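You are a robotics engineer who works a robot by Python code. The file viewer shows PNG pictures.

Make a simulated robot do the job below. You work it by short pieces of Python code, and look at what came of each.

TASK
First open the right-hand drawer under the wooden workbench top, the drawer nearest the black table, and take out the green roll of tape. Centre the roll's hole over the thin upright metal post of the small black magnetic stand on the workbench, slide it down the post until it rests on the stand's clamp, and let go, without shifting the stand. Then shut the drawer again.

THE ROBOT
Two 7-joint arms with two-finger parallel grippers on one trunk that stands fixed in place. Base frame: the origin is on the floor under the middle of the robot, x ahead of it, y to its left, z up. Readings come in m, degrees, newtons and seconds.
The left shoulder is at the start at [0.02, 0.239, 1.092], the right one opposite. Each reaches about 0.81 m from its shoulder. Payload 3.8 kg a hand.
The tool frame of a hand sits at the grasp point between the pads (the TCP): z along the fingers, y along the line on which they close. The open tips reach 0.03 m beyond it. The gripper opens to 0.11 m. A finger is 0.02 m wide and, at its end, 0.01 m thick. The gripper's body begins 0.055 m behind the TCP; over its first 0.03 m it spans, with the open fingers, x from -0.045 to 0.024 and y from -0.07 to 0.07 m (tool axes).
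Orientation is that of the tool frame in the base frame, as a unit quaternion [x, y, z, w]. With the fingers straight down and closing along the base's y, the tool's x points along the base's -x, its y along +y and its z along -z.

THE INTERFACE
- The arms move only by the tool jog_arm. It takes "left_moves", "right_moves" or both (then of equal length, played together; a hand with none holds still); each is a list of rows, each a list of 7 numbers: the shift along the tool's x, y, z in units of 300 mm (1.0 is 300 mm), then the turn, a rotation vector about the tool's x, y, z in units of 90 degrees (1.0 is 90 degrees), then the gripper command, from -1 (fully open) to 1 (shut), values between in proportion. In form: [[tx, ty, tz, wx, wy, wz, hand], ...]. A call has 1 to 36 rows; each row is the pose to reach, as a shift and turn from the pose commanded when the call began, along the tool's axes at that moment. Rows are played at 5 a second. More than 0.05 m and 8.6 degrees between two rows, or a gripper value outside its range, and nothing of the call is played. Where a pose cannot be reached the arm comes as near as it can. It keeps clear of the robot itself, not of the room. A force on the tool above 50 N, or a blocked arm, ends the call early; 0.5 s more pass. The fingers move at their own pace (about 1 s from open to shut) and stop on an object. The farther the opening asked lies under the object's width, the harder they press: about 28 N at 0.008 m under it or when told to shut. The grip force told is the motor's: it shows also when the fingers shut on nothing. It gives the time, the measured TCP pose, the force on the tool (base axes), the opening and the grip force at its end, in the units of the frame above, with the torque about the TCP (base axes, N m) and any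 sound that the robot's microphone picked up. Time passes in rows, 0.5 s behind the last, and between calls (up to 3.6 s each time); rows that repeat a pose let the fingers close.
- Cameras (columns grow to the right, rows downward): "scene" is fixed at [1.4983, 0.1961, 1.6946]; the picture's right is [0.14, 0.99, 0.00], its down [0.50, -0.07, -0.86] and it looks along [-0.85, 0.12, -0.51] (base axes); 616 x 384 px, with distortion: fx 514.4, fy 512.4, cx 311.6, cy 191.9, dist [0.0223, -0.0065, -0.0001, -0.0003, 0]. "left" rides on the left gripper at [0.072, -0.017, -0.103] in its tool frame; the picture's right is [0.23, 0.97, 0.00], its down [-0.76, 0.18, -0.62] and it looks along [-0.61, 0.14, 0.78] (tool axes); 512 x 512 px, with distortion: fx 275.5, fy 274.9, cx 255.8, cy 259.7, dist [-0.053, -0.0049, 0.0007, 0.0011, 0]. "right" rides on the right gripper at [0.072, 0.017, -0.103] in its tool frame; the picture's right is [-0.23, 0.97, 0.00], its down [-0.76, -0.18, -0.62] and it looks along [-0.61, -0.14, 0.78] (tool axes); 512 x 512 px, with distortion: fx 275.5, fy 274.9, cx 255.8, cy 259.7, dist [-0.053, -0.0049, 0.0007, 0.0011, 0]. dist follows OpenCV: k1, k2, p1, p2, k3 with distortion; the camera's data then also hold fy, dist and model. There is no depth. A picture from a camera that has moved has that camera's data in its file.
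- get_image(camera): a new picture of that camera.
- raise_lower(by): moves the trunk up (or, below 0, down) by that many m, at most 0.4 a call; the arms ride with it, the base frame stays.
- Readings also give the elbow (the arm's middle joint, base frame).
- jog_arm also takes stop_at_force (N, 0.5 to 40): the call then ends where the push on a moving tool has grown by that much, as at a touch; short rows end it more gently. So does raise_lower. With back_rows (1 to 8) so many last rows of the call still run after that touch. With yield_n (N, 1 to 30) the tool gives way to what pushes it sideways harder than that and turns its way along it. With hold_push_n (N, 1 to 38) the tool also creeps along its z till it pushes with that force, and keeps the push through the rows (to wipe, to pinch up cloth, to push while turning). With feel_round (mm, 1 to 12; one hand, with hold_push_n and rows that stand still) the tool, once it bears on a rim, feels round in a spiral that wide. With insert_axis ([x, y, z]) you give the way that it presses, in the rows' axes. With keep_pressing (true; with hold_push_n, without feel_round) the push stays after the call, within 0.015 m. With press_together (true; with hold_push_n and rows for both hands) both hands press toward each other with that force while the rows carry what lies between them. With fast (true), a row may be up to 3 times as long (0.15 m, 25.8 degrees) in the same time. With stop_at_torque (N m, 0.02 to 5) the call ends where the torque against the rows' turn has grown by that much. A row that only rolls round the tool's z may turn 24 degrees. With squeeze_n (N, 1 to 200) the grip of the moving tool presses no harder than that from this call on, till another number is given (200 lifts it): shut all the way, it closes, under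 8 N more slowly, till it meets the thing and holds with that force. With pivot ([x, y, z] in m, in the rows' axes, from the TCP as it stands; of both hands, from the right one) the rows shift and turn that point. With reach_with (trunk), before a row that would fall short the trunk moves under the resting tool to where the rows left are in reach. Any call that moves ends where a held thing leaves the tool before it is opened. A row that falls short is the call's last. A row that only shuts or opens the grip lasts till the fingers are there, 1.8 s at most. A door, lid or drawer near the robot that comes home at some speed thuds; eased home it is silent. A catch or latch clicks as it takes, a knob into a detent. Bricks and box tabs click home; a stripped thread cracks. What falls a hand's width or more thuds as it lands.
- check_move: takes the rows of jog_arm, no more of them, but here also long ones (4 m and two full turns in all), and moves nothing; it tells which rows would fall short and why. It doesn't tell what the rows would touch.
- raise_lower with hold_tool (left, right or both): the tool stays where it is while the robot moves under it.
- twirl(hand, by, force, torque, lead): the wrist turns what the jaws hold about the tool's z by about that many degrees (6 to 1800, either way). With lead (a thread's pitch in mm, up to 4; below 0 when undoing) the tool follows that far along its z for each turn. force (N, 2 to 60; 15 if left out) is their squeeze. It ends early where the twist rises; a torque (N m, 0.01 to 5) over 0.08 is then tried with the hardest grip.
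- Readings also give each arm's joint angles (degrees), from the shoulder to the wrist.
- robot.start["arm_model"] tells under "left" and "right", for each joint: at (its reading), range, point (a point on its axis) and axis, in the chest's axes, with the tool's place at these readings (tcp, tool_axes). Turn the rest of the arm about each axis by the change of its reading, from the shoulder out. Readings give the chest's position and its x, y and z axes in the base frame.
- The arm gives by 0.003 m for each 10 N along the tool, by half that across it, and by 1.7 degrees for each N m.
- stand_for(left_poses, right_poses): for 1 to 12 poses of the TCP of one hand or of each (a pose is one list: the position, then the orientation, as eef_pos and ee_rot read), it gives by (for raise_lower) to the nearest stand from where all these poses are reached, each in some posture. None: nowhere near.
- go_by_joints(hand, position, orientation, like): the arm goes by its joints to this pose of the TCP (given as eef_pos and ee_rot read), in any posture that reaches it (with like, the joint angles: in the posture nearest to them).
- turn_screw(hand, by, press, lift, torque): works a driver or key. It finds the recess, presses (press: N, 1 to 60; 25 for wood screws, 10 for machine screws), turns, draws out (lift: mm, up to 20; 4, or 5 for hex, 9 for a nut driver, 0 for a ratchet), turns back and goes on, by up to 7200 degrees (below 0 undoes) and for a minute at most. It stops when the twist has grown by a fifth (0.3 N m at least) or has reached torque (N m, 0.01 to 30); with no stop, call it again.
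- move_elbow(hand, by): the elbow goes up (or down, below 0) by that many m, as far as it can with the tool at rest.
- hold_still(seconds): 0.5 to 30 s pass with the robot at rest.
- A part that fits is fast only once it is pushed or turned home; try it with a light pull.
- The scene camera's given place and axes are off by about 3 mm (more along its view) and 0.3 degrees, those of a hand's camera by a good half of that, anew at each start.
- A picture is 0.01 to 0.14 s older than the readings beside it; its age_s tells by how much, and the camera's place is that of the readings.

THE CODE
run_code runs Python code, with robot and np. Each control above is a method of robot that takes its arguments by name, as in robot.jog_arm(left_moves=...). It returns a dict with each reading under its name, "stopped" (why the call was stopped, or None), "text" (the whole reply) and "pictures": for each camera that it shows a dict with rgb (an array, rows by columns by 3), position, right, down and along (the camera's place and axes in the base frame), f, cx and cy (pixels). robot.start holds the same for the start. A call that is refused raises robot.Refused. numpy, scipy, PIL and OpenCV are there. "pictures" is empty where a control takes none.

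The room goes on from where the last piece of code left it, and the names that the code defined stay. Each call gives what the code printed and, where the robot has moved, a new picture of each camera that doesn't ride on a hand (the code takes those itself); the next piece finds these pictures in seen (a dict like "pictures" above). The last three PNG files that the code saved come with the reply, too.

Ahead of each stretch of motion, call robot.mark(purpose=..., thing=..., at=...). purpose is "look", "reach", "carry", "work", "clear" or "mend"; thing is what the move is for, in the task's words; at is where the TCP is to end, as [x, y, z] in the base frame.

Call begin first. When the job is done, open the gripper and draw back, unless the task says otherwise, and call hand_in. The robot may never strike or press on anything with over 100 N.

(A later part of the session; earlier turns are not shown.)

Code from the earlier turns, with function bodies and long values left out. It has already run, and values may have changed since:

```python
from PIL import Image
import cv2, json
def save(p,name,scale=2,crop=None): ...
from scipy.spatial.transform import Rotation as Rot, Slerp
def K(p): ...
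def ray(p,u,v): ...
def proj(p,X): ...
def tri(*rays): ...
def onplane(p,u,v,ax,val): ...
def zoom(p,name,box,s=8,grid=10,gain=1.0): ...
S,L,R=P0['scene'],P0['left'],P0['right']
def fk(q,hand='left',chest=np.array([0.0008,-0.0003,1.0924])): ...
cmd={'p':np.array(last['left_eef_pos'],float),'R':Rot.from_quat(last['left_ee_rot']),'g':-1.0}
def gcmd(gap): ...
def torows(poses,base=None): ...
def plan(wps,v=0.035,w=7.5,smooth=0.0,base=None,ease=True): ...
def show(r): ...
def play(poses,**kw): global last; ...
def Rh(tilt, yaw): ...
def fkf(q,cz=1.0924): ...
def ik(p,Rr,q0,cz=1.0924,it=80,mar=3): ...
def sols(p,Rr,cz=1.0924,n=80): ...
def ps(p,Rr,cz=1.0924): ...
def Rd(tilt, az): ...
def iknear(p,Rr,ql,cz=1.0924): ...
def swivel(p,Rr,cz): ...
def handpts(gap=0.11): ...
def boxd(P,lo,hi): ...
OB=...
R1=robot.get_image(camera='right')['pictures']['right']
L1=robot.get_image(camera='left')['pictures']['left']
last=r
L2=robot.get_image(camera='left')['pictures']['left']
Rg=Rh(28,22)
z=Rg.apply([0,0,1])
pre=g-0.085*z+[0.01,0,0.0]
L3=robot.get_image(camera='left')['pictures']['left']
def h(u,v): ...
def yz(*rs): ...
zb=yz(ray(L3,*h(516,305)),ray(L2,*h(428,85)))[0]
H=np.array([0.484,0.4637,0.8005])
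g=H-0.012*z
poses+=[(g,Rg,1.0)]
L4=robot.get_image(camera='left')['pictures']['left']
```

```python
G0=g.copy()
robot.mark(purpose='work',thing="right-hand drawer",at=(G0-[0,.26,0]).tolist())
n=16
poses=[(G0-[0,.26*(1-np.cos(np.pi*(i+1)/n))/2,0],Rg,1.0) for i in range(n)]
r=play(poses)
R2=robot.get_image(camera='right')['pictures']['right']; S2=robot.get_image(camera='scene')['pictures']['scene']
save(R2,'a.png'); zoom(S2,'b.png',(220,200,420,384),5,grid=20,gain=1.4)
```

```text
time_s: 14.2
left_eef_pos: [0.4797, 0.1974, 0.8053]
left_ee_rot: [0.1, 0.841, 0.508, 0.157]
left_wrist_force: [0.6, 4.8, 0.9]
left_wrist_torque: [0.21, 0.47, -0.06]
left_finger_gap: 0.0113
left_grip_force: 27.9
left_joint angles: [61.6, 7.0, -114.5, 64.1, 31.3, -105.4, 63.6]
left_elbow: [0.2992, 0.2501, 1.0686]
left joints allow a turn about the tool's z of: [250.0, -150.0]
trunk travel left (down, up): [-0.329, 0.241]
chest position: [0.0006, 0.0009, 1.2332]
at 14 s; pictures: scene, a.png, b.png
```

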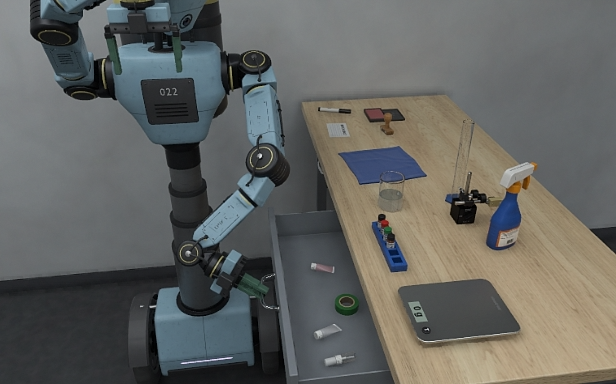

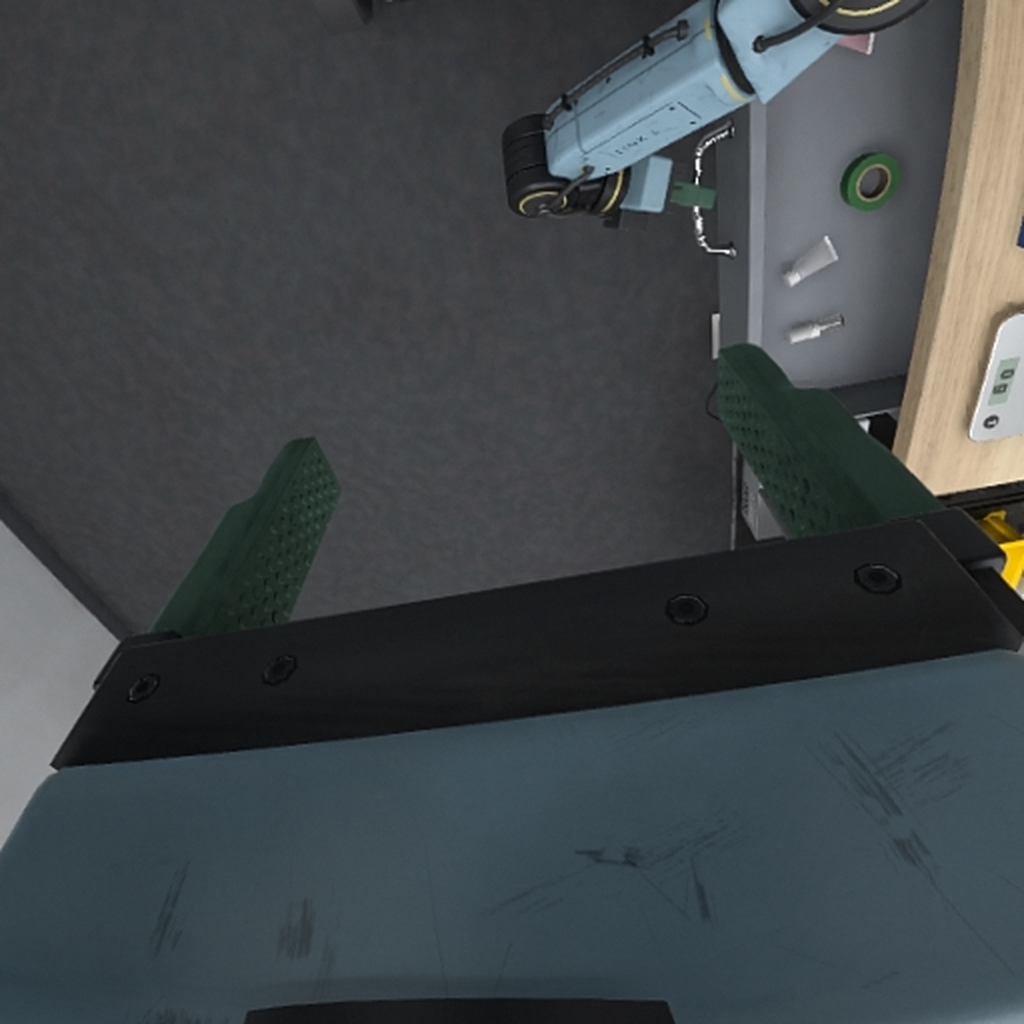

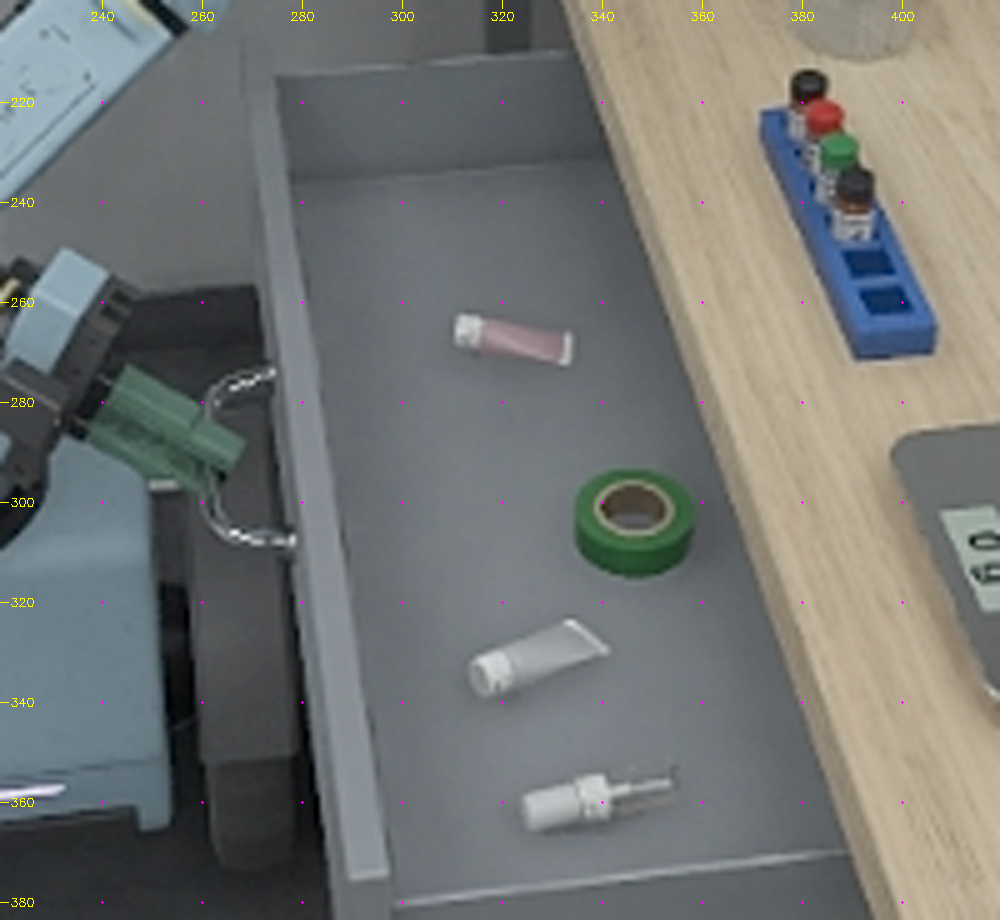

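```python
zoom(S2,'a.png',(325,285,370,325),20,grid=5,gain=1.3)
zoom(R2,'b.png',(412,68,458,112),20,grid=5,gain=1.3)
zoom(L1,'c.png',(395,165,475,245),12,grid=5,gain=1.5)
T,e=tri(ray(S2,346.4,301.1),ray(R2,437,90.3)); print(T,e)
print('outer',np.linalg.norm(onplane(S2,334.5,302,2,T[2])-onplane(S2,358.5,302,2,T[2])),'inner',np.linalg.norm(onplane(S2,340,301.3,2,T[2])-onplane(S2,352.8,301.3,2,T[2])))
print('bottom',onplane(S2,347,315,0,T[0]+.032))
print('front top',onplane(S2,289.5,375,1,.243),onplane(S2,297,374.5,2,.857), 'side top', onplane(S2,298,380,1,.263),onplane(S2,275,214.5,1,.263))
```

```text
[0.5151 0.4256 0.7694] [0.0005, 0.0005]
outer 0.062169665364524354 inner 0.03321394526455864
bottom [0.5471 0.4217 0.752 ]
front top [0.8916 0.243  0.9656] [0.802  0.2649 0.857 ] side top [0.8385 0.263  0.8852] [0.2929 0.263  0.9101]
at 14 s; pictures: a.png, b.png, c.png
```

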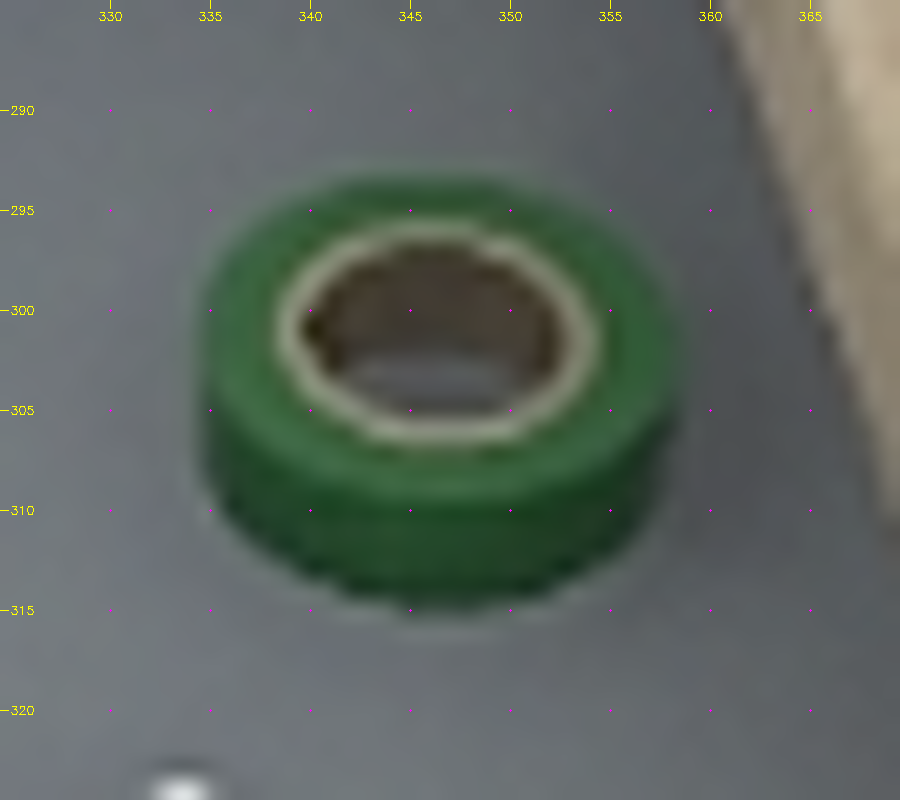

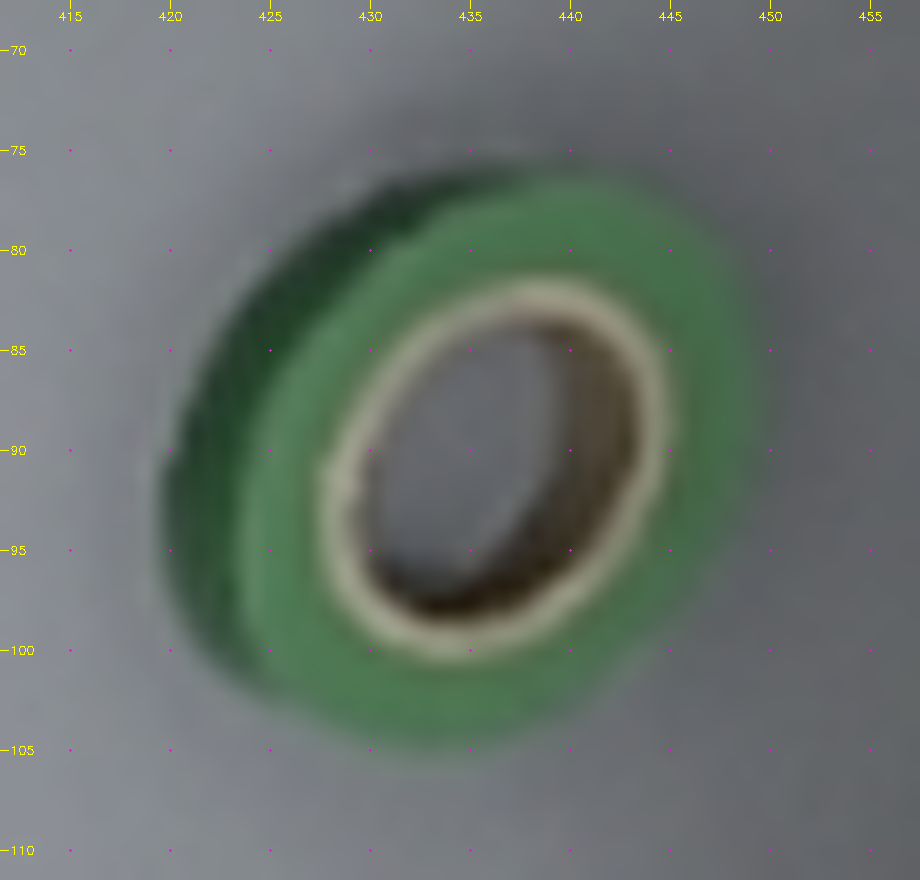

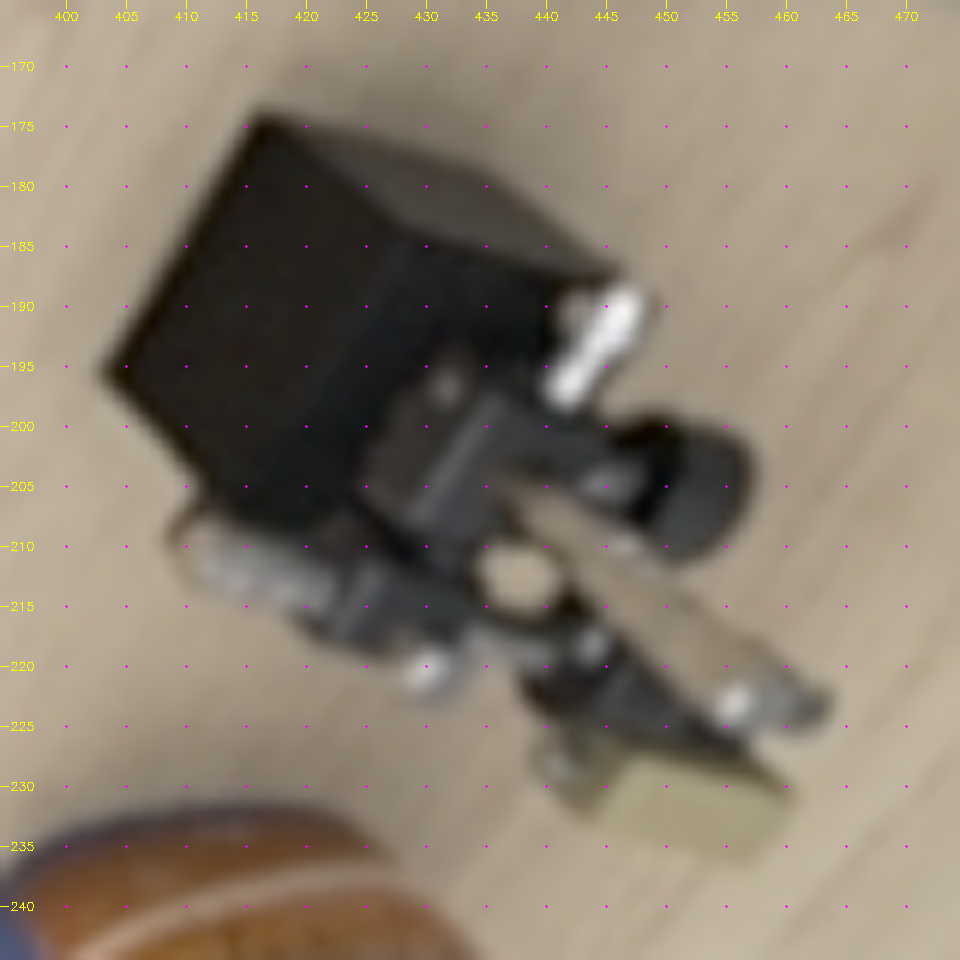

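```python
robot.mark(purpose='work',thing="right-hand drawer",at=(G0-[0,.33,0]).tolist())
poses=[(G0-[0,.26+.07*(i+1)/4,0],Rg,1.0) for i in range(4)]
r=play(poses,stop_at_force=12)
R3=robot.get_image(camera='right')['pictures']['right']; S3=robot.get_image(camera='scene')['pictures']['scene']
zoom(S3,'a.png',(295,283,350,333),16,grid=5,gain=1.3)
zoom(R3,'b.png',(382,64,442,120),16,grid=5,gain=1.3)
```

```text
time_s: 17.4
left_eef_pos: [0.4801, 0.1281, 0.8045]
left_ee_rot: [0.102, 0.841, 0.507, 0.157]
left_wrist_force: [1.1, 3.6, -0.5]
left_wrist_torque: [0.13, 0.41, -0.06]
left_finger_gap: 0.0113
left_grip_force: 28.2
left_joint angles: [58.7, -4.8, -112.3, 51.1, 31.0, -105.9, 60.5]
left_elbow: [0.2866, 0.1866, 1.0562]
left joints allow a turn about the tool's z of: [240.0, -130.0]
trunk travel left (down, up): [-0.329, 0.241]
chest position: [0.0009, 0.0007, 1.2331]
at 17 s; pictures: scene, a.png, b.png
```

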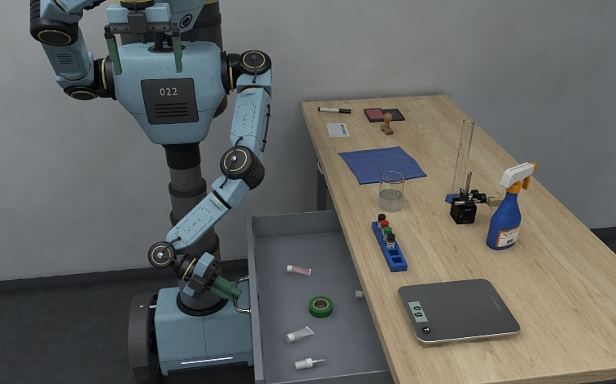

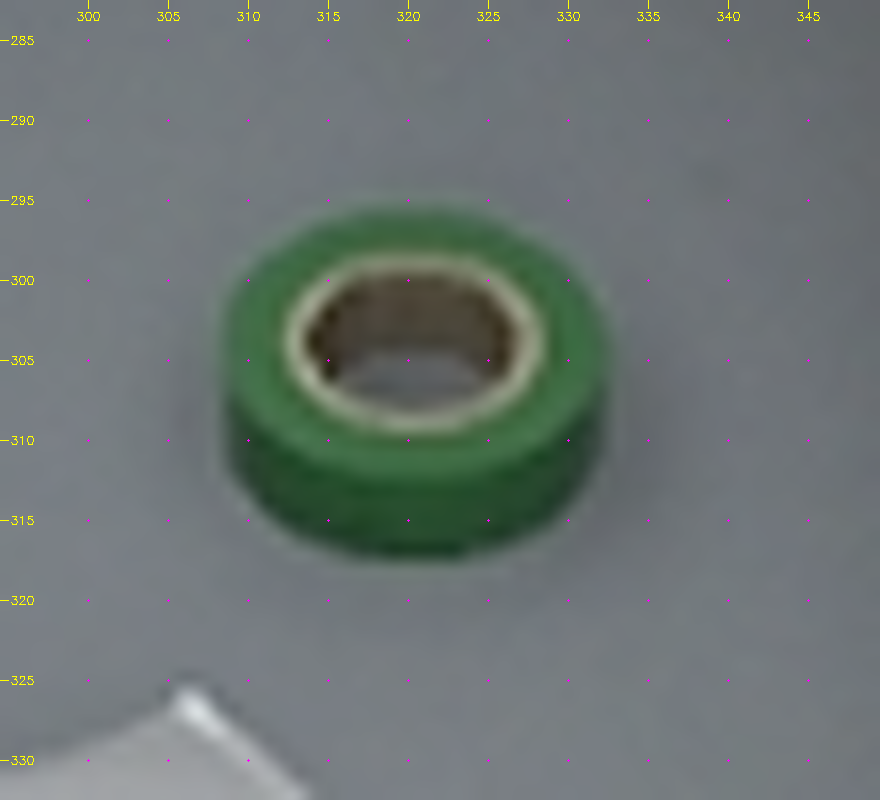

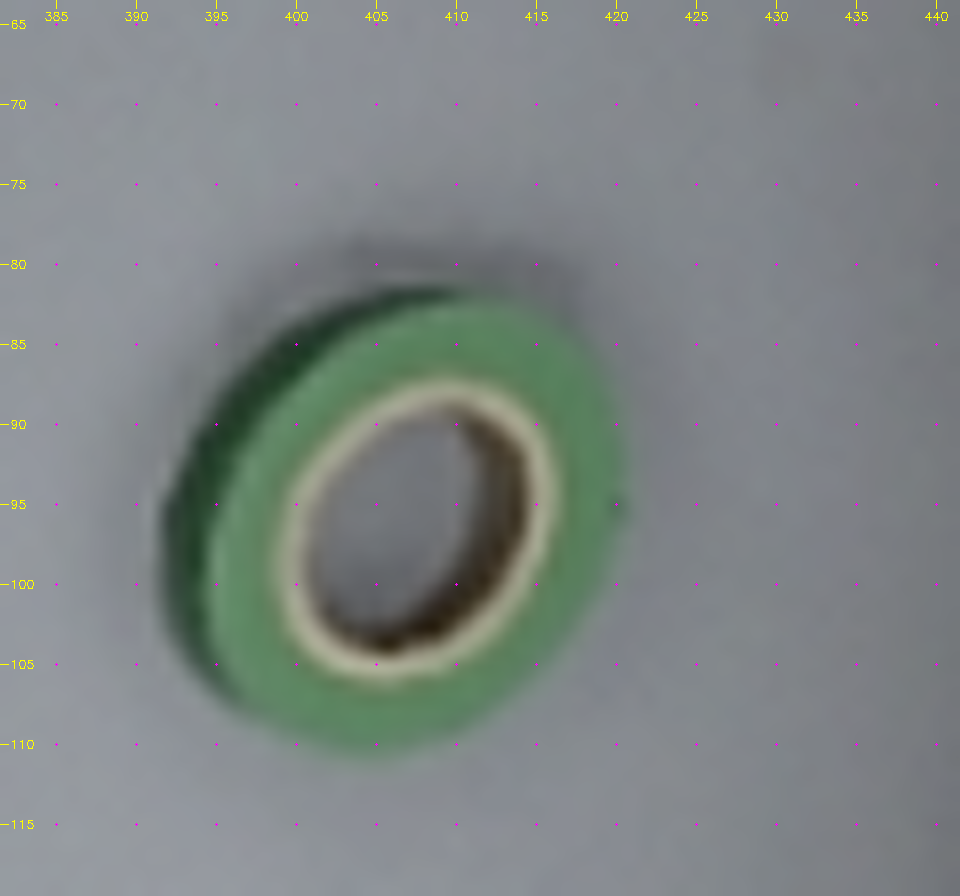

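```python
T,e=tri(ray(S3,320.4,303.7),ray(R3,407.5,96.6)); print(T,e)
PT_top,e=tri(ray(S,469.6,172.3),ray(L1,458.5,222.7)); print('post top',PT_top,e)
print('post base',tri(ray(S,465.8,194),ray(L1,440.3,207.3)))
Hopen=cmd['p'].copy(); Hopen_meas=np.array(last['left_eef_pos'])
OB['front']=([.18,.173,.745],[.80,.196,.86]); OB['bar']=([.42,.132,.794],[.55,.146,.807])
Rt=Rd(28,30); zt=Rt.apply([0,0,1])
C=np.array([T[0],T[1],0.762])
gt=C-0.022*zt
above=gt+[0,0,0.085]-0.015*zt
go=gcmd(0.028)
b0=dict(cmd); b0['g']=go
wps=[(Hopen-0.035*z+[0.008,0,0.004],Rg,go),(Hopen+[0,-0.015,0.10],Slerp([0,1],Rot.concatenate([Rg,Rt]))(0.33),gcmd(0.04)),(np.array([0.49,0.25,0.945]),Slerp([0,1],Rot.concatenate([Rg,Rt]))(0.72),gcmd(0.07)),(above+[0,-0.01,0.04],Rt,gcmd(0.088)),(above,Rt,gcmd(0.088))]
poses=[(Hopen,Rg,go)]+plan(wps,v=0.03,w=7,smooth=0.8,base=b0)
for p_,r_,g_ in poses:
    Pp=r_.apply(handpts(0.055*(1-g_)))+p_
    print(p_,[round(boxd(Pp,*OB[k]),3) for k in ('front','bench','bar')])
print(robot.check_move(left_moves=torows(poses+[(gt,Rt,0)]))['text'])
```

```text
[0.5167 0.3565 0.7704] [0.001, 0.001]
post top [0.3725 0.7756 1.0483] [0.0003, 0.0003]
post base (array([0.3754, 0.7764, 0.985 ]), [0.003, 0.003])
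[0.4795 0.1239 0.8057] [np.float64(0.009), np.float64(0.286), np.float64(0.015)]
[0.4782 0.1163 0.8126] [np.float64(0.017), np.float64(0.294), np.float64(0.017)]
[0.4763 0.1047 0.8273] [np.float64(0.028), np.float64(0.305), np.float64(0.012)]
[0.4762 0.1007 0.849 ] [np.float64(0.031), np.float64(0.308), np.float64(0.02)]
[0.4774 0.1038 0.8726] [np.float64(0.03), np.float64(0.303), np.float64(0.032)]
[0.4791 0.1118 0.894 ] [np.float64(0.037), np.float64(0.294), np.float64(0.047)]
[0.4809 0.129  0.9088] [np.float64(0.046), np.float64(0.275), np.float64(0.057)]
[0.4829 0.1541 0.9181] [np.float64(0.032), np.float64(0.249), np.float64(0.065)]
[0.4849 0.1812 0.9259] [np.float64(0.021), np.float64(0.22), np.float64(0.075)]
[0.4869 0.2086 0.9333] [np.float64(0.027), np.float64(0.191), np.float64(0.09)]
[0.4892 0.2359 0.9389] [np.float64(0.037), np.float64(0.163), np.float64(0.107)]
[0.492  0.2632 0.9389] [np.float64(0.05), np.float64(0.133), np.float64(0.123)]
[0.4953 0.2902 0.9331] [np.float64(0.066), np.float64(0.103), np.float64(0.137)]
[0.4986 0.3157 0.9238] [np.float64(0.082), np.float64(0.075), np.float64(0.151)]
[0.5008 0.335  0.9083] [np.float64(0.093), np.float64(0.055), np.float64(0.159)]
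[0.5015 0.3443 0.8899] [np.float64(0.082), np.float64(0.046), np.float64(0.155)]
[0.5016 0.3479 0.8797] [np.float64(0.077), np.float64(0.042), np.float64(0.15)]
every row is in reach
at 17 s; pictures: scene
```

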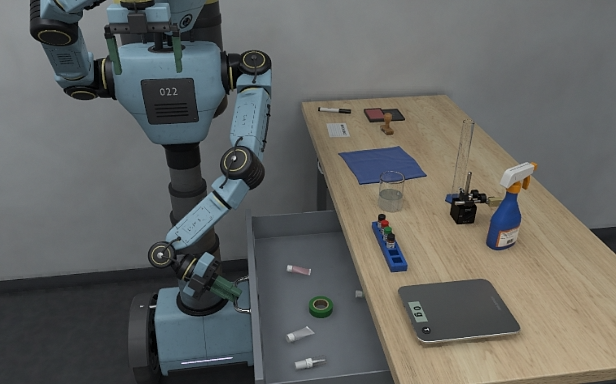

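```python
sl=Slerp([0,1],Rot.concatenate([Rg,Rt]))
wps=[(Hopen-0.047*z+[0.008,0,0.0],Rg,go),(Hopen+[0,-0.02,0.11],sl(0.33),gcmd(0.04)),(np.array([0.49,0.25,0.955]),sl(0.72),gcmd(0.07)),(above+[0,-0.01,0.04],Rt,gcmd(0.088)),(above,Rt,gcmd(0.088))]
poses=[(Hopen+[0,0.002,0],Rg,go)]+plan(wps,v=0.03,w=7,smooth=0.7,base=b0)
poses[0]=(Hopen,Rg,go)
t=robot.check_move(left_moves=torows(poses))['text']; print(t)
if 'every row' in t:
    robot.mark(purpose='reach',thing="green roll of tape",at=gt.tolist())
    r=play(poses)
    L5=robot.get_image(camera='left')['pictures']['left']
    save(L5,'c.png'); print(proj(L5,T))
```

```text
every row is in reach
time_s: 21.4
left_eef_pos: [0.5024, 0.3477, 0.8791]
left_ee_rot: [-0.25, 0.937, 0.064, 0.233]
left_wrist_force: [0.6, 0.0, 0.3]
left_wrist_torque: [0.01, -0.03, 0.01]
left_finger_gap: 0.0885
left_grip_force: 0.1
left_joint angles: [72.0, 54.8, -99.0, 98.5, 45.0, -65.2, 89.5]
left_elbow: [0.2188, 0.4873, 1.1626]
left joints allow a turn about the tool's z of: [280.0, -90.0]
trunk travel left (down, up): [-0.329, 0.241]
chest position: [0.0005, 0.0006, 1.2331]
[[266.47   117.0602]]
at 21 s; pictures: scene, c.png
```

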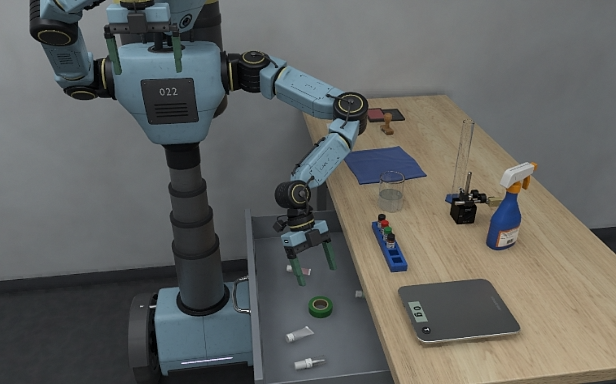

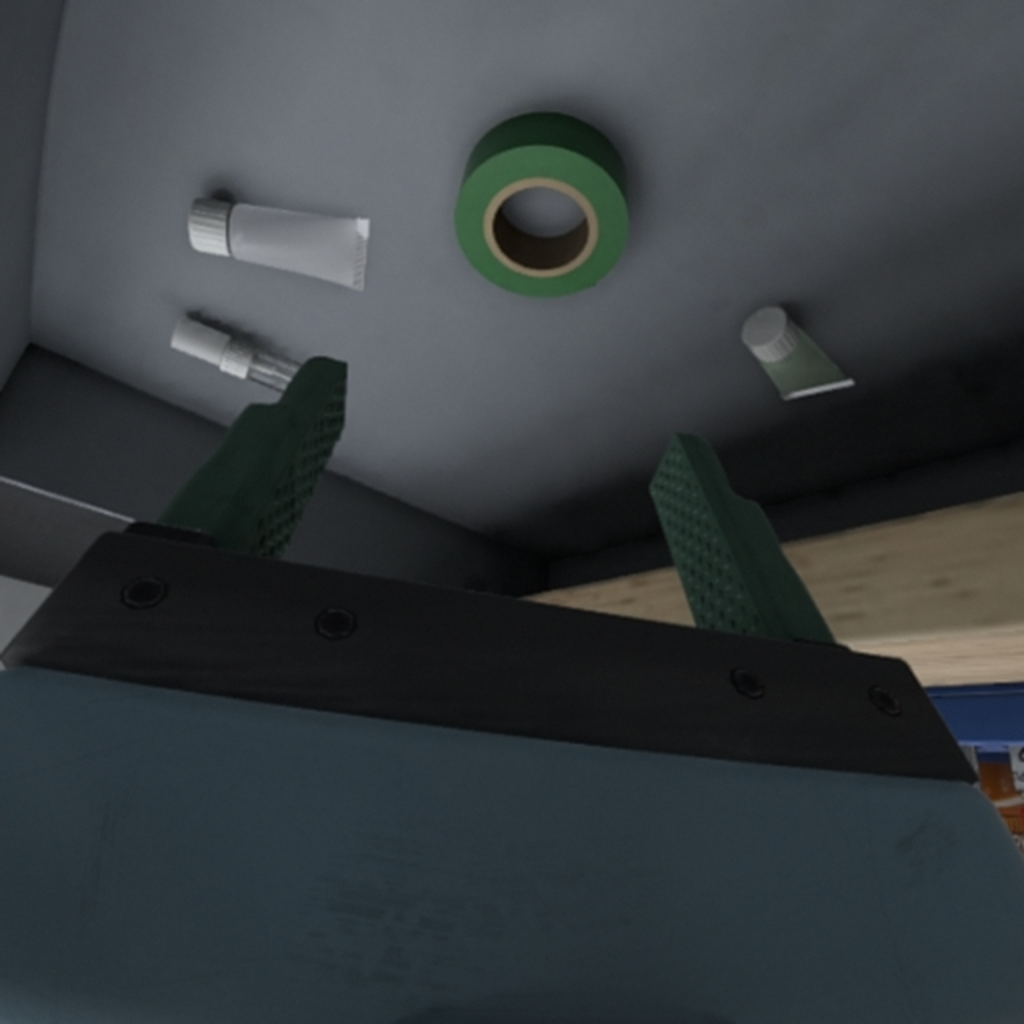

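```python
def ringpix(p,c,rad):
    a=p['rgb'].astype(float); yy,xx=np.mgrid[:a.shape[0],:a.shape[1]]
    near=((xx-c[0])**2+(yy-c[1])**2<rad**2)
    sc=a[...,0]*(a[...,0]-a[...,2]>12)*(a[...,0]>a[...,1]-6)*near
    mk=sc>0.8*np.percentile(sc[sc>0],95)
    return np.stack([xx[mk],yy[mk]],1)
def circ(P):
    A=np.c_[2*P[:,:2],np.ones(len(P))]; s=np.linalg.lstsq(A,(P[:,:2]**2).sum(1),rcond=None)[0]
    r=np.sqrt(s[2]+s[0]**2+s[1]**2); return s[:2],r,np.std(np.linalg.norm(P[:,:2]-s[:2],axis=1))
S5=robot.get_image(camera='scene')['pictures']['scene']; R5=robot.get_image(camera='right')['pictures']['right']
px=ringpix(L5,(270.5,113),36); pxs=ringpix(S5,(320,303.7),11)
for z_ in (0.765,0.77,0.775):
    print(z_,circ(np.array([onplane(L5,u,v,2,z_) for u,v in px])),circ(np.array([onplane(S5,u,v,2,z_) for u,v in pxs])))
c,_,_=circ(np.array([onplane(L5,u,v,2,.77) for u,v in px]))
print('outer',circ(np.array([onplane(L5,*h(u,v),2,.77) for u,v in [(455,217),(541,145),(629,222),(545,297),(480,276),(605,276)]])))
for zf in (.747,.75,.753): print(zf,np.linalg.norm(onplane(L5,*h(545,112),2,zf)[:2]-c))
zoom(S5,'a.png',(260,180,350,325),7,gain=1.4)
```

```text
0.765 (array([0.5175, 0.3597]), np.float64(0.01862922374329132), np.float64(0.0007189190962086061)) (array([0.5093, 0.3576]), np.float64(0.018233271862697117), np.float64(1.6187607032861327e-05))
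0.77 (array([0.5144, 0.3573]), np.float64(0.01808673033200845), np.float64(0.0006979837701687503)) (array([0.5146, 0.3567]), np.float64(0.018135201338466723), np.float64(1.6100539439072413e-05))
0.775 (array([0.5113, 0.3549]), np.float64(0.017544236920733373), np.float64(0.0006770484441288912)) (array([0.5199, 0.3558]), np.float64(0.018037130814255124), np.float64(1.6013471845289827e-05))
outer (array([0.5144, 0.3575]), np.float64(0.02990023160767635), np.float64(0.0003807065681196825))
0.747 0.027003059198695452
0.75 0.028619304346816914
0.753 0.03023731942011925
at 21 s; pictures: a.png
```

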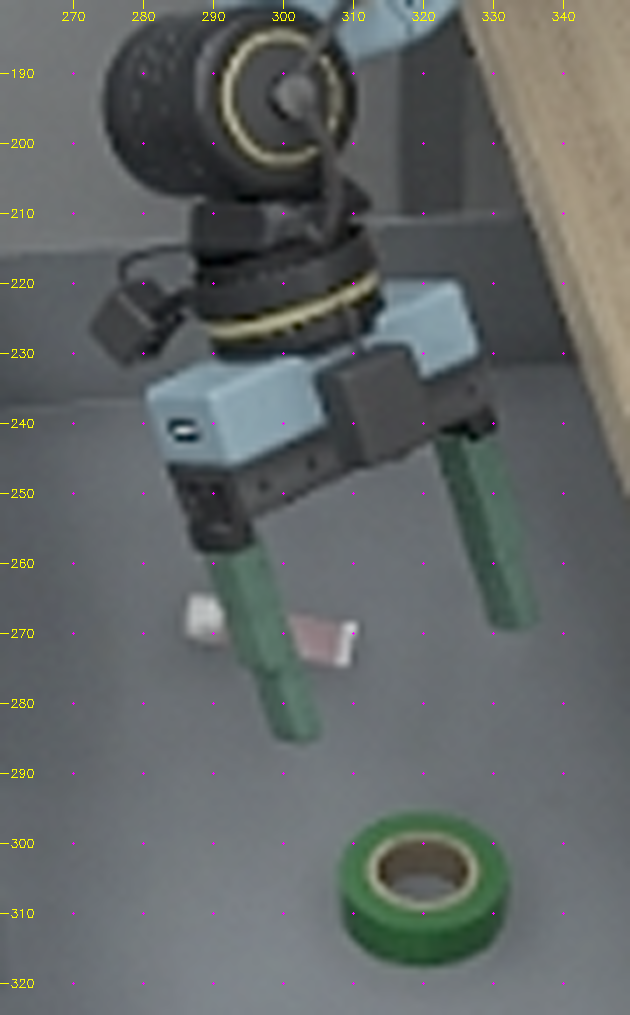

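```python
T=np.array([0.5144,0.3572,0.770]); fw=np.array([np.cos(np.radians(30)),np.sin(np.radians(30)),0])
gt=T-0.009*fw; gt[2]=0.7858
print('clear',boxd(Rt.apply(handpts(0.088))+gt,*OB['bench']),boxd(Rt.apply(handpts(0.088))+gt,*OB['front']))
robot.mark(purpose='reach',thing="green roll of tape",at=gt.tolist())
poses=plan([(gt+[0,0,0.03],Rt,gcmd(0.088)),(gt,Rt,gcmd(0.08))],v=0.02,smooth=0.5)+[(gt,Rt,1.0)]
r=play(poses,squeeze_n=20)
L6=robot.get_image(camera='left')['pictures']['left']; S6=robot.get_image(camera='scene')['pictures']['scene']
save(L6,'c.png'); zoom(S6,'a.png',(280,250,360,330),10,gain=1.4)
```

```text
clear 0.027990318064806563 0.05899275286245831
time_s: 24.3
left_eef_pos: [0.5064, 0.3532, 0.7874]
left_ee_rot: [-0.251, 0.937, 0.064, 0.233]
left_wrist_force: [-0.4, 0.2, 0.4]
left_wrist_torque: [-0.01, 0.02, 0.0]
left_finger_gap: 0.0608
left_grip_force: 17.4
left_joint angles: [63.2, 47.7, -101.3, 84.2, 39.3, -54.5, 92.2]
left_elbow: [0.2313, 0.4584, 1.1219]
left joints allow a turn about the tool's z of: [290.0, -170.0]
trunk travel left (down, up): [-0.329, 0.241]
chest position: [-0.0005, -0.0003, 1.233]
at 24 s; pictures: scene, c.png, a.png
```

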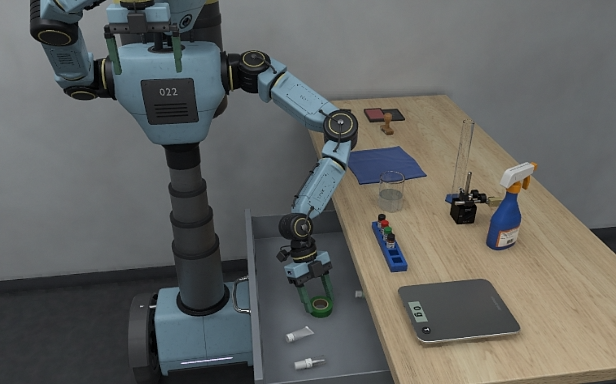

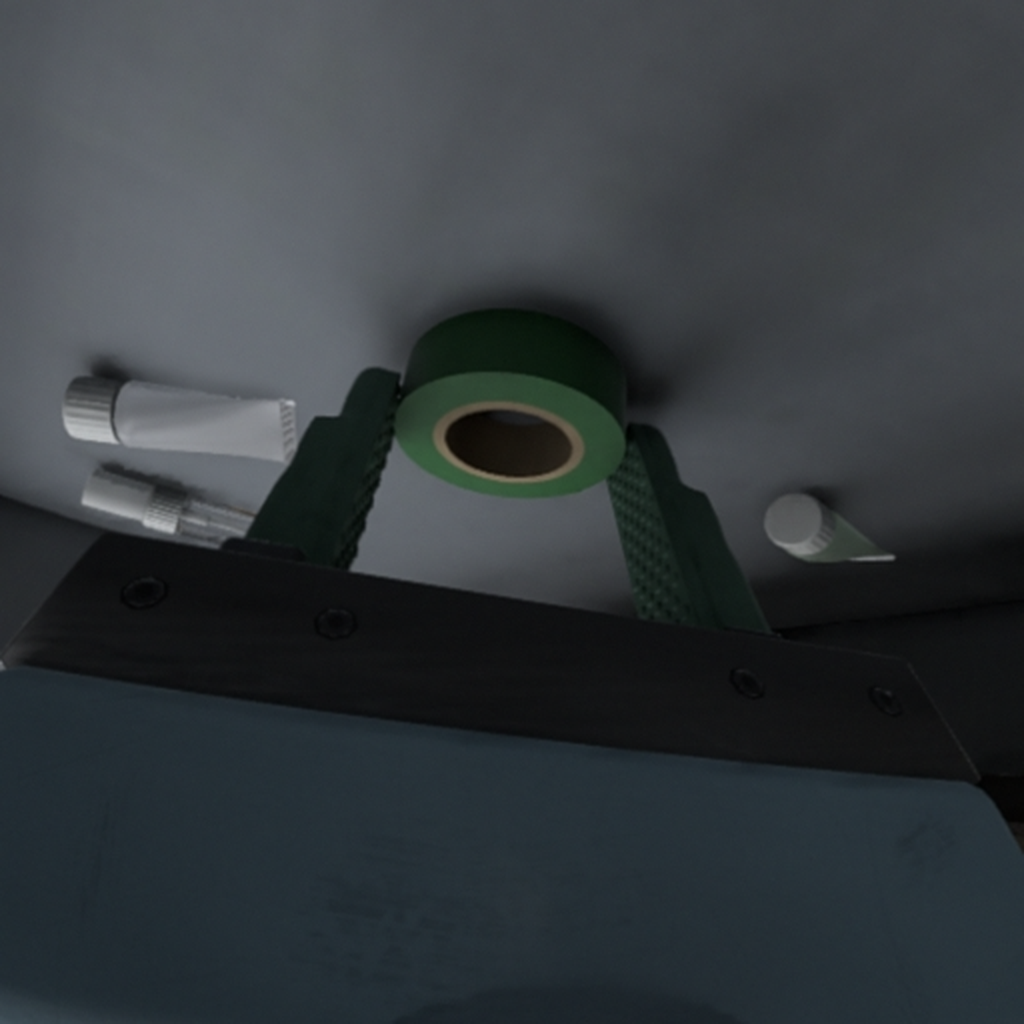

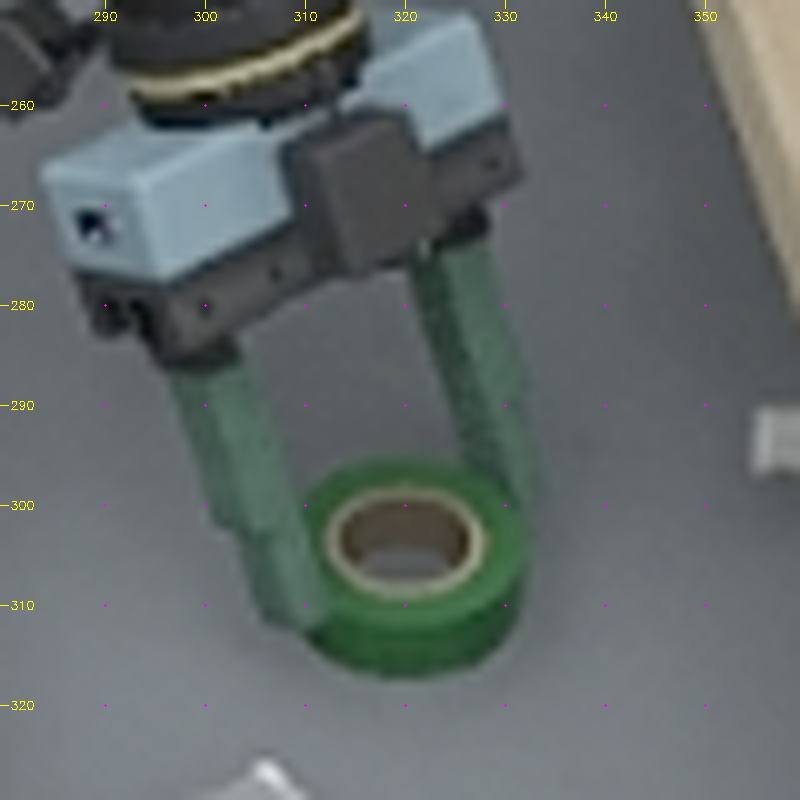

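```python
px=ringpix(L6,(254.5,220),45)
c6=circ(np.array([onplane(L6,u,v,2,.77) for u,v in px])); print(c6)
Rm_=Rot.from_quat(last['left_ee_rot']); pm_=np.array(last['left_eef_pos'])
top_tool=Rm_.inv().apply(np.r_[c6[0],.77]-pm_); print('roll top centre in tool',top_tool)
print('cyl base',tri(ray(S,456,198),ray(L1,*h(913,292))))
cb=tri(ray(S,456,198),ray(L1,*h(913,292)))[0]; print('cyl top',onplane(S,468.5,121.5,0,cb[0]))
print('nozzle',tri(ray(S,534.5,165.5),ray(L1,*h(975,606))),'head back',tri(ray(S,502,185),ray(L1,*h(862,597))))
OB['cyl']=([cb[0]-.014,cb[1]-.014,.9],[cb[0]+.014,cb[1]+.014,1.13]); OB['bottle']=([.455,.79,.9],[.53,.90,1.12]); OB['post']=([.367,.769,.9],[.38,.782,1.05])
Rp=Rd(28,90); post=np.array([0.3732,0.7757,1.049])
off=Rp.apply(top_tool); print(off)
over=post+[0,0,0.019+0.022]-off
wps=[(gt+[0,0,0.17],Rd(28,34),1),(np.array([0.46,0.47,1.07]),Rd(28,55),1),(np.array([0.385,0.66,1.125]),Rd(28,84),1),(over+[0,-0.02,0.01],Rp,1),(over,Rp,1)]
poses=plan(wps,v=0.034,smooth=1.2)
def dense(gap):
    P=[handpts(gap)]
    P.append(np.array([[x,y,zz] for x in (-.045,0,.024) for y in np.linspace(-.07,.07,7) for zz in (-.055,-.085)]))
    return np.vstack(P)
for p_,r_,g_ in poses+[(over-[0,0,d],Rp,1) for d in (.03,.06,.09)]:
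    Pp=r_.apply(dense(0.08))+p_
    print(p_,[round(float(boxd(Pp,*OB[k])),3) for k in ('bench','rack','beaker','cyl','bottle','post')])
print(robot.check_move(left_moves=torows(poses+[(over-[0,0,.09],Rp,1)]))['text'])
```

```text
(array([0.5138, 0.3573]), np.float64(0.01790195773920635), np.float64(0.0006339071153844018))
roll top centre in tool [ 0.0007 -0.0002  0.0193]
cyl base (array([0.2767, 0.7962, 0.9087]), [0.0007, 0.0007])
cyl top [0.2767 0.7956 1.1514]
nozzle (array([0.4798, 0.8822, 1.1152]), [0.001, 0.001]) head back (array([0.5122, 0.7919, 1.0892]), [0.0023, 0.0023])
[ 0.0002  0.0085 -0.0174]
[0.5066 0.3527 0.7988] [0.028, 0.098, 0.196, 0.409, 0.369, 0.363]
[0.5066 0.3527 0.8248] [0.028, 0.094, 0.195, 0.408, 0.368, 0.362]
[0.5066 0.3528 0.8572] [0.039, 0.094, 0.196, 0.408, 0.369, 0.362]
[0.5064 0.3533 0.8894] [0.04, 0.093, 0.196, 0.407, 0.368, 0.361]
[0.5053 0.356  0.9206] [0.038, 0.096, 0.193, 0.404, 0.366, 0.359]
[0.5023 0.3635 0.9495] [0.041, 0.096, 0.186, 0.396, 0.359, 0.351]
[0.4966 0.3779 0.9751] [0.052, 0.082, 0.174, 0.38, 0.347, 0.336]
[0.4888 0.3974 0.9983] [0.068, 0.066, 0.16, 0.36, 0.33, 0.317]
[0.4802 0.4193 1.0201] [0.089, 0.058, 0.147, 0.337, 0.311, 0.298]
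[0.4711 0.4421 1.0408] [0.11, 0.061, 0.133, 0.313, 0.292, 0.28]
[0.4615 0.4664 1.059 ] [0.128, 0.069, 0.113, 0.289, 0.274, 0.259]
[0.4511 0.4926 1.0732] [0.142, 0.082, 0.096, 0.263, 0.253, 0.233]
[0.44   0.5206 1.0839] [0.153, 0.093, 0.083, 0.236, 0.231, 0.206]
[0.4286 0.5495 1.0929] [0.162, 0.102, 0.078, 0.209, 0.21, 0.18]
[0.4172 0.5786 1.1014] [0.17, 0.11, 0.075, 0.184, 0.191, 0.155]
[0.4059 0.6079 1.1094] [0.178, 0.125, 0.075, 0.156, 0.172, 0.132]
[0.3955 0.6375 1.116 ] [0.185, 0.145, 0.078, 0.127, 0.139, 0.111]
[0.387  0.6679 1.1198] [0.189, 0.168, 0.086, 0.098, 0.105, 0.092]
[0.3807 0.6989 1.1196] [0.188, 0.191, 0.1, 0.07, 0.074, 0.075]
[0.3765 0.7301 1.1157] [0.184, 0.195, 0.118, 0.044, 0.046, 0.063]
[0.374  0.7549 1.1104] [0.179, 0.198, 0.134, 0.032, 0.031, 0.054]
[0.373  0.7672 1.1074] [0.176, 0.199, 0.138, 0.03, 0.03, 0.052]
[0.373  0.7672 1.0774] [0.146, 0.173, 0.109, 0.02, 0.03, 0.045]
[0.373  0.7672 1.0474] [0.116, 0.147, 0.082, 0.01, 0.013, 0.045]
[0.373  0.7672 1.0174] [0.086, 0.123, 0.057, 0.01, 0.013, 0.032]
every row is in reach
at 24 s; pictures: scene
```

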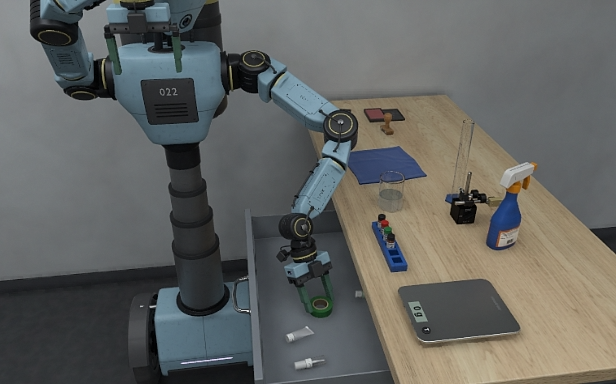

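```python
Rp=Rd(28,96); off=Rp.apply(top_tool)
over=post+[0,0,0.019+0.018]-off
wps=[(gt+[0,0,0.17],Rd(28,34),1),(np.array([0.46,0.47,1.07]),Rd(28,58),1),(np.array([0.39,0.66,1.12]),Rd(28,90),1),(over+[0,-0.02,0.008],Rp,1),(over,Rp,1)]
poses=plan(wps,v=0.031,smooth=1.2)
t=robot.check_move(left_moves=torows(poses+[(over-[0,0,.09],Rp,1)]))['text']; print(t)
if 'every row' in t:
    robot.mark(purpose='carry',thing="green roll of tape",at=(over-[0,0,0.08]).tolist())
    r=play(poses)
    L7=robot.get_image(camera='left')['pictures']['left']; S7=robot.get_image(camera='scene')['pictures']['scene']
    save(L7,'c.png'); zoom(S7,'a.png',(410,90,540,230),7,gain=1.4)
```

```text
every row is in reach
time_s: 29.3
left_eef_pos: [0.3732, 0.7684, 1.1033]
left_ee_rot: [0.721, -0.649, -0.18, -0.163]
left_wrist_force: [-0.6, 0.7, -0.5]
left_wrist_torque: [0.04, -0.01, 0.01]
left_finger_gap: 0.0608
left_grip_force: 17.2
left_joint angles: [95.2, 78.2, -88.8, 58.0, 60.4, -88.5, 74.6]
left_elbow: [0.1161, 0.5498, 1.2427]
left joints allow a turn about the tool's z of: [240.0, -100.0]
trunk travel left (down, up): [-0.329, 0.241]
chest position: [-0.0005, -0.0001, 1.233]
at 29 s; pictures: scene, c.png, a.png
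```

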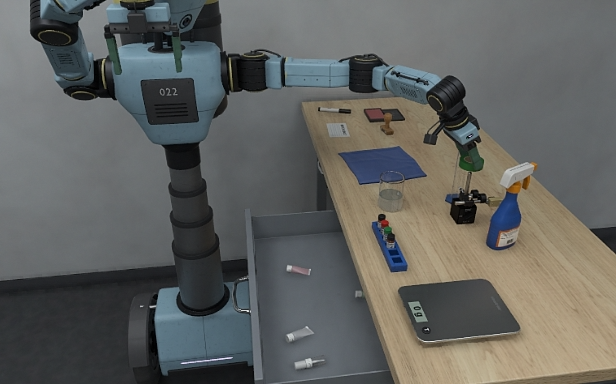

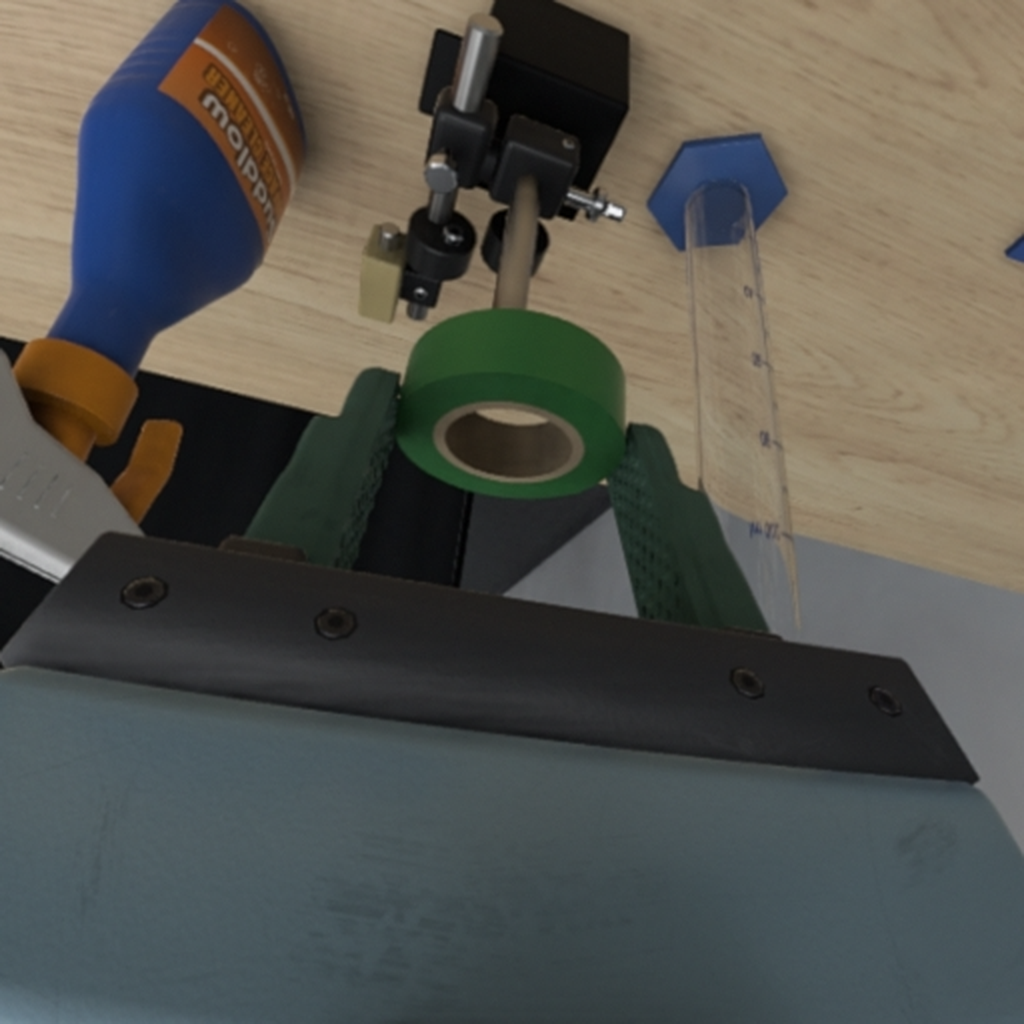

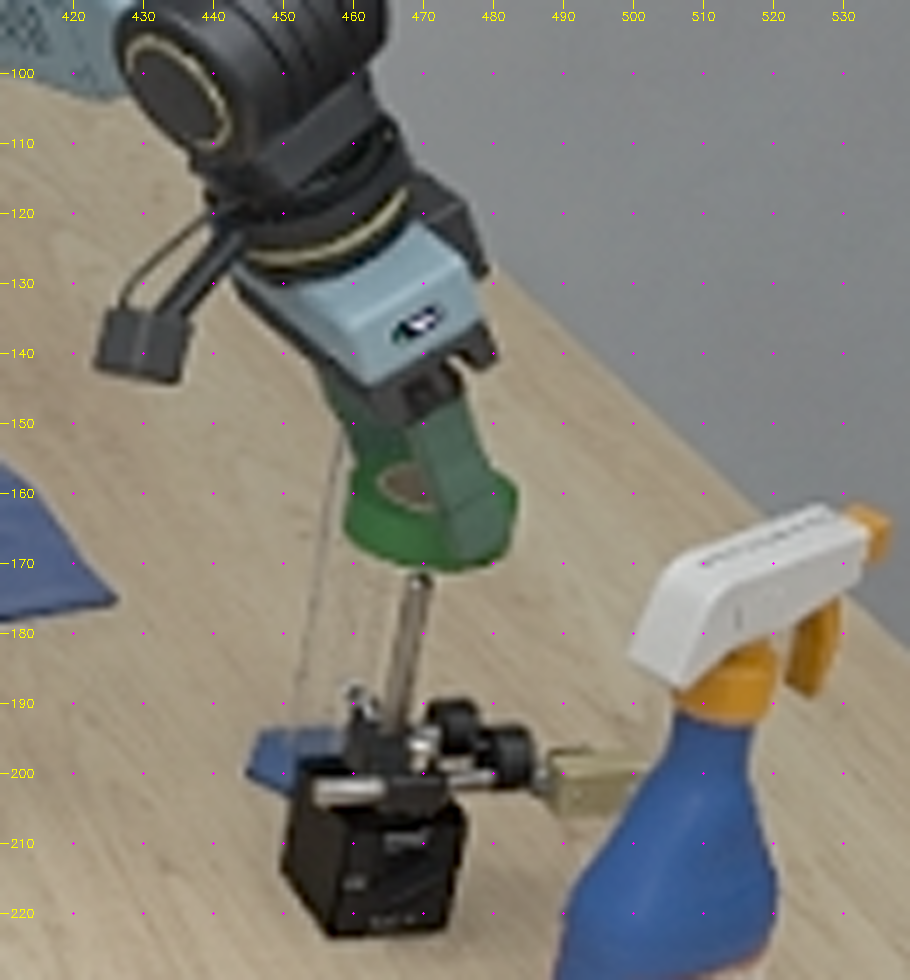

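```python
Rm_=Rot.from_quat(last['left_ee_rot']); pm_=np.array(last['left_eef_pos'])
rc=pm_+Rm_.apply(top_tool); print('roll top',rc,'in scene',proj(S7,rc),'in hand',proj(L7,rc)*2+.5)
print('post line',onplane(L7,*h(511,303),1,.776),onplane(L7,*h(524.5,200),1,.776))
print('post base',tri(ray(S7,465.8,194),ray(L7,*h(525.5,192)),ray(L1,440.3,207.3)))
for n,a,b in [('thumb',(469.3,196),(441,174)),('knob',(474,193),(515,243)),('screw tip',(460,188.3),(622,213)),('rod end',(455,202.6),(484,27)),('knob2',(481.5,197.5),(440,243))]:
    print(n,tri(ray(S7,*a),ray(L7,*h(*b))))
q=dict(L7); a=L7['rgb'].copy(); q['rgb']=a
zoom(L7,'b.png',(170,0,330,170),6,gain=1.7)
im=np.array(Image.open('b.png'))
for rad in (0.0165,0.0305):
    for u,v in proj(L7,[[rc[0]+rad*np.cos(t),rc[1]+rad*np.sin(t),0.986] for t in np.linspace(0,6.28,60)]):
        cv2.circle(im,(int((u-170+.5)*6),int((v+.5)*6)),2,(0,255,0),-1)
for u,v in proj(L7,[[rc[0],rc[1],zz] for zz in np.linspace(.986,1.05,8)]): cv2.circle(im,(int((u-170+.5)*6),int((v+.5)*6)),3,(255,0,0),-1)
Image.fromarray(im).save('b.png')
```

```text
roll top [0.3726 0.7769 1.0859] in scene [[472.4199 159.5233]] in hand [[505.3043 441.2239]]
post line [0.3766 0.776  1.0404] [0.3773 0.776  0.9946]
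post base (array([0.376 , 0.7772, 0.9855]), [0.0039, 0.002, 0.0022])
thumb (array([0.4047, 0.7724, 0.9962]), [0.003, 0.003])
knob (array([0.3736, 0.7993, 0.9842]), [0.0016, 0.0016])
screw tip (array([0.3426, 0.7731, 0.9833]), [0.0021, 0.0021])
rod end (array([0.4024, 0.7376, 0.9767]), [0.0034, 0.0034])
knob2 (array([0.4002, 0.8088, 0.9854]), [0.0019, 0.0019])
at 29 s; pictures: b.png
```

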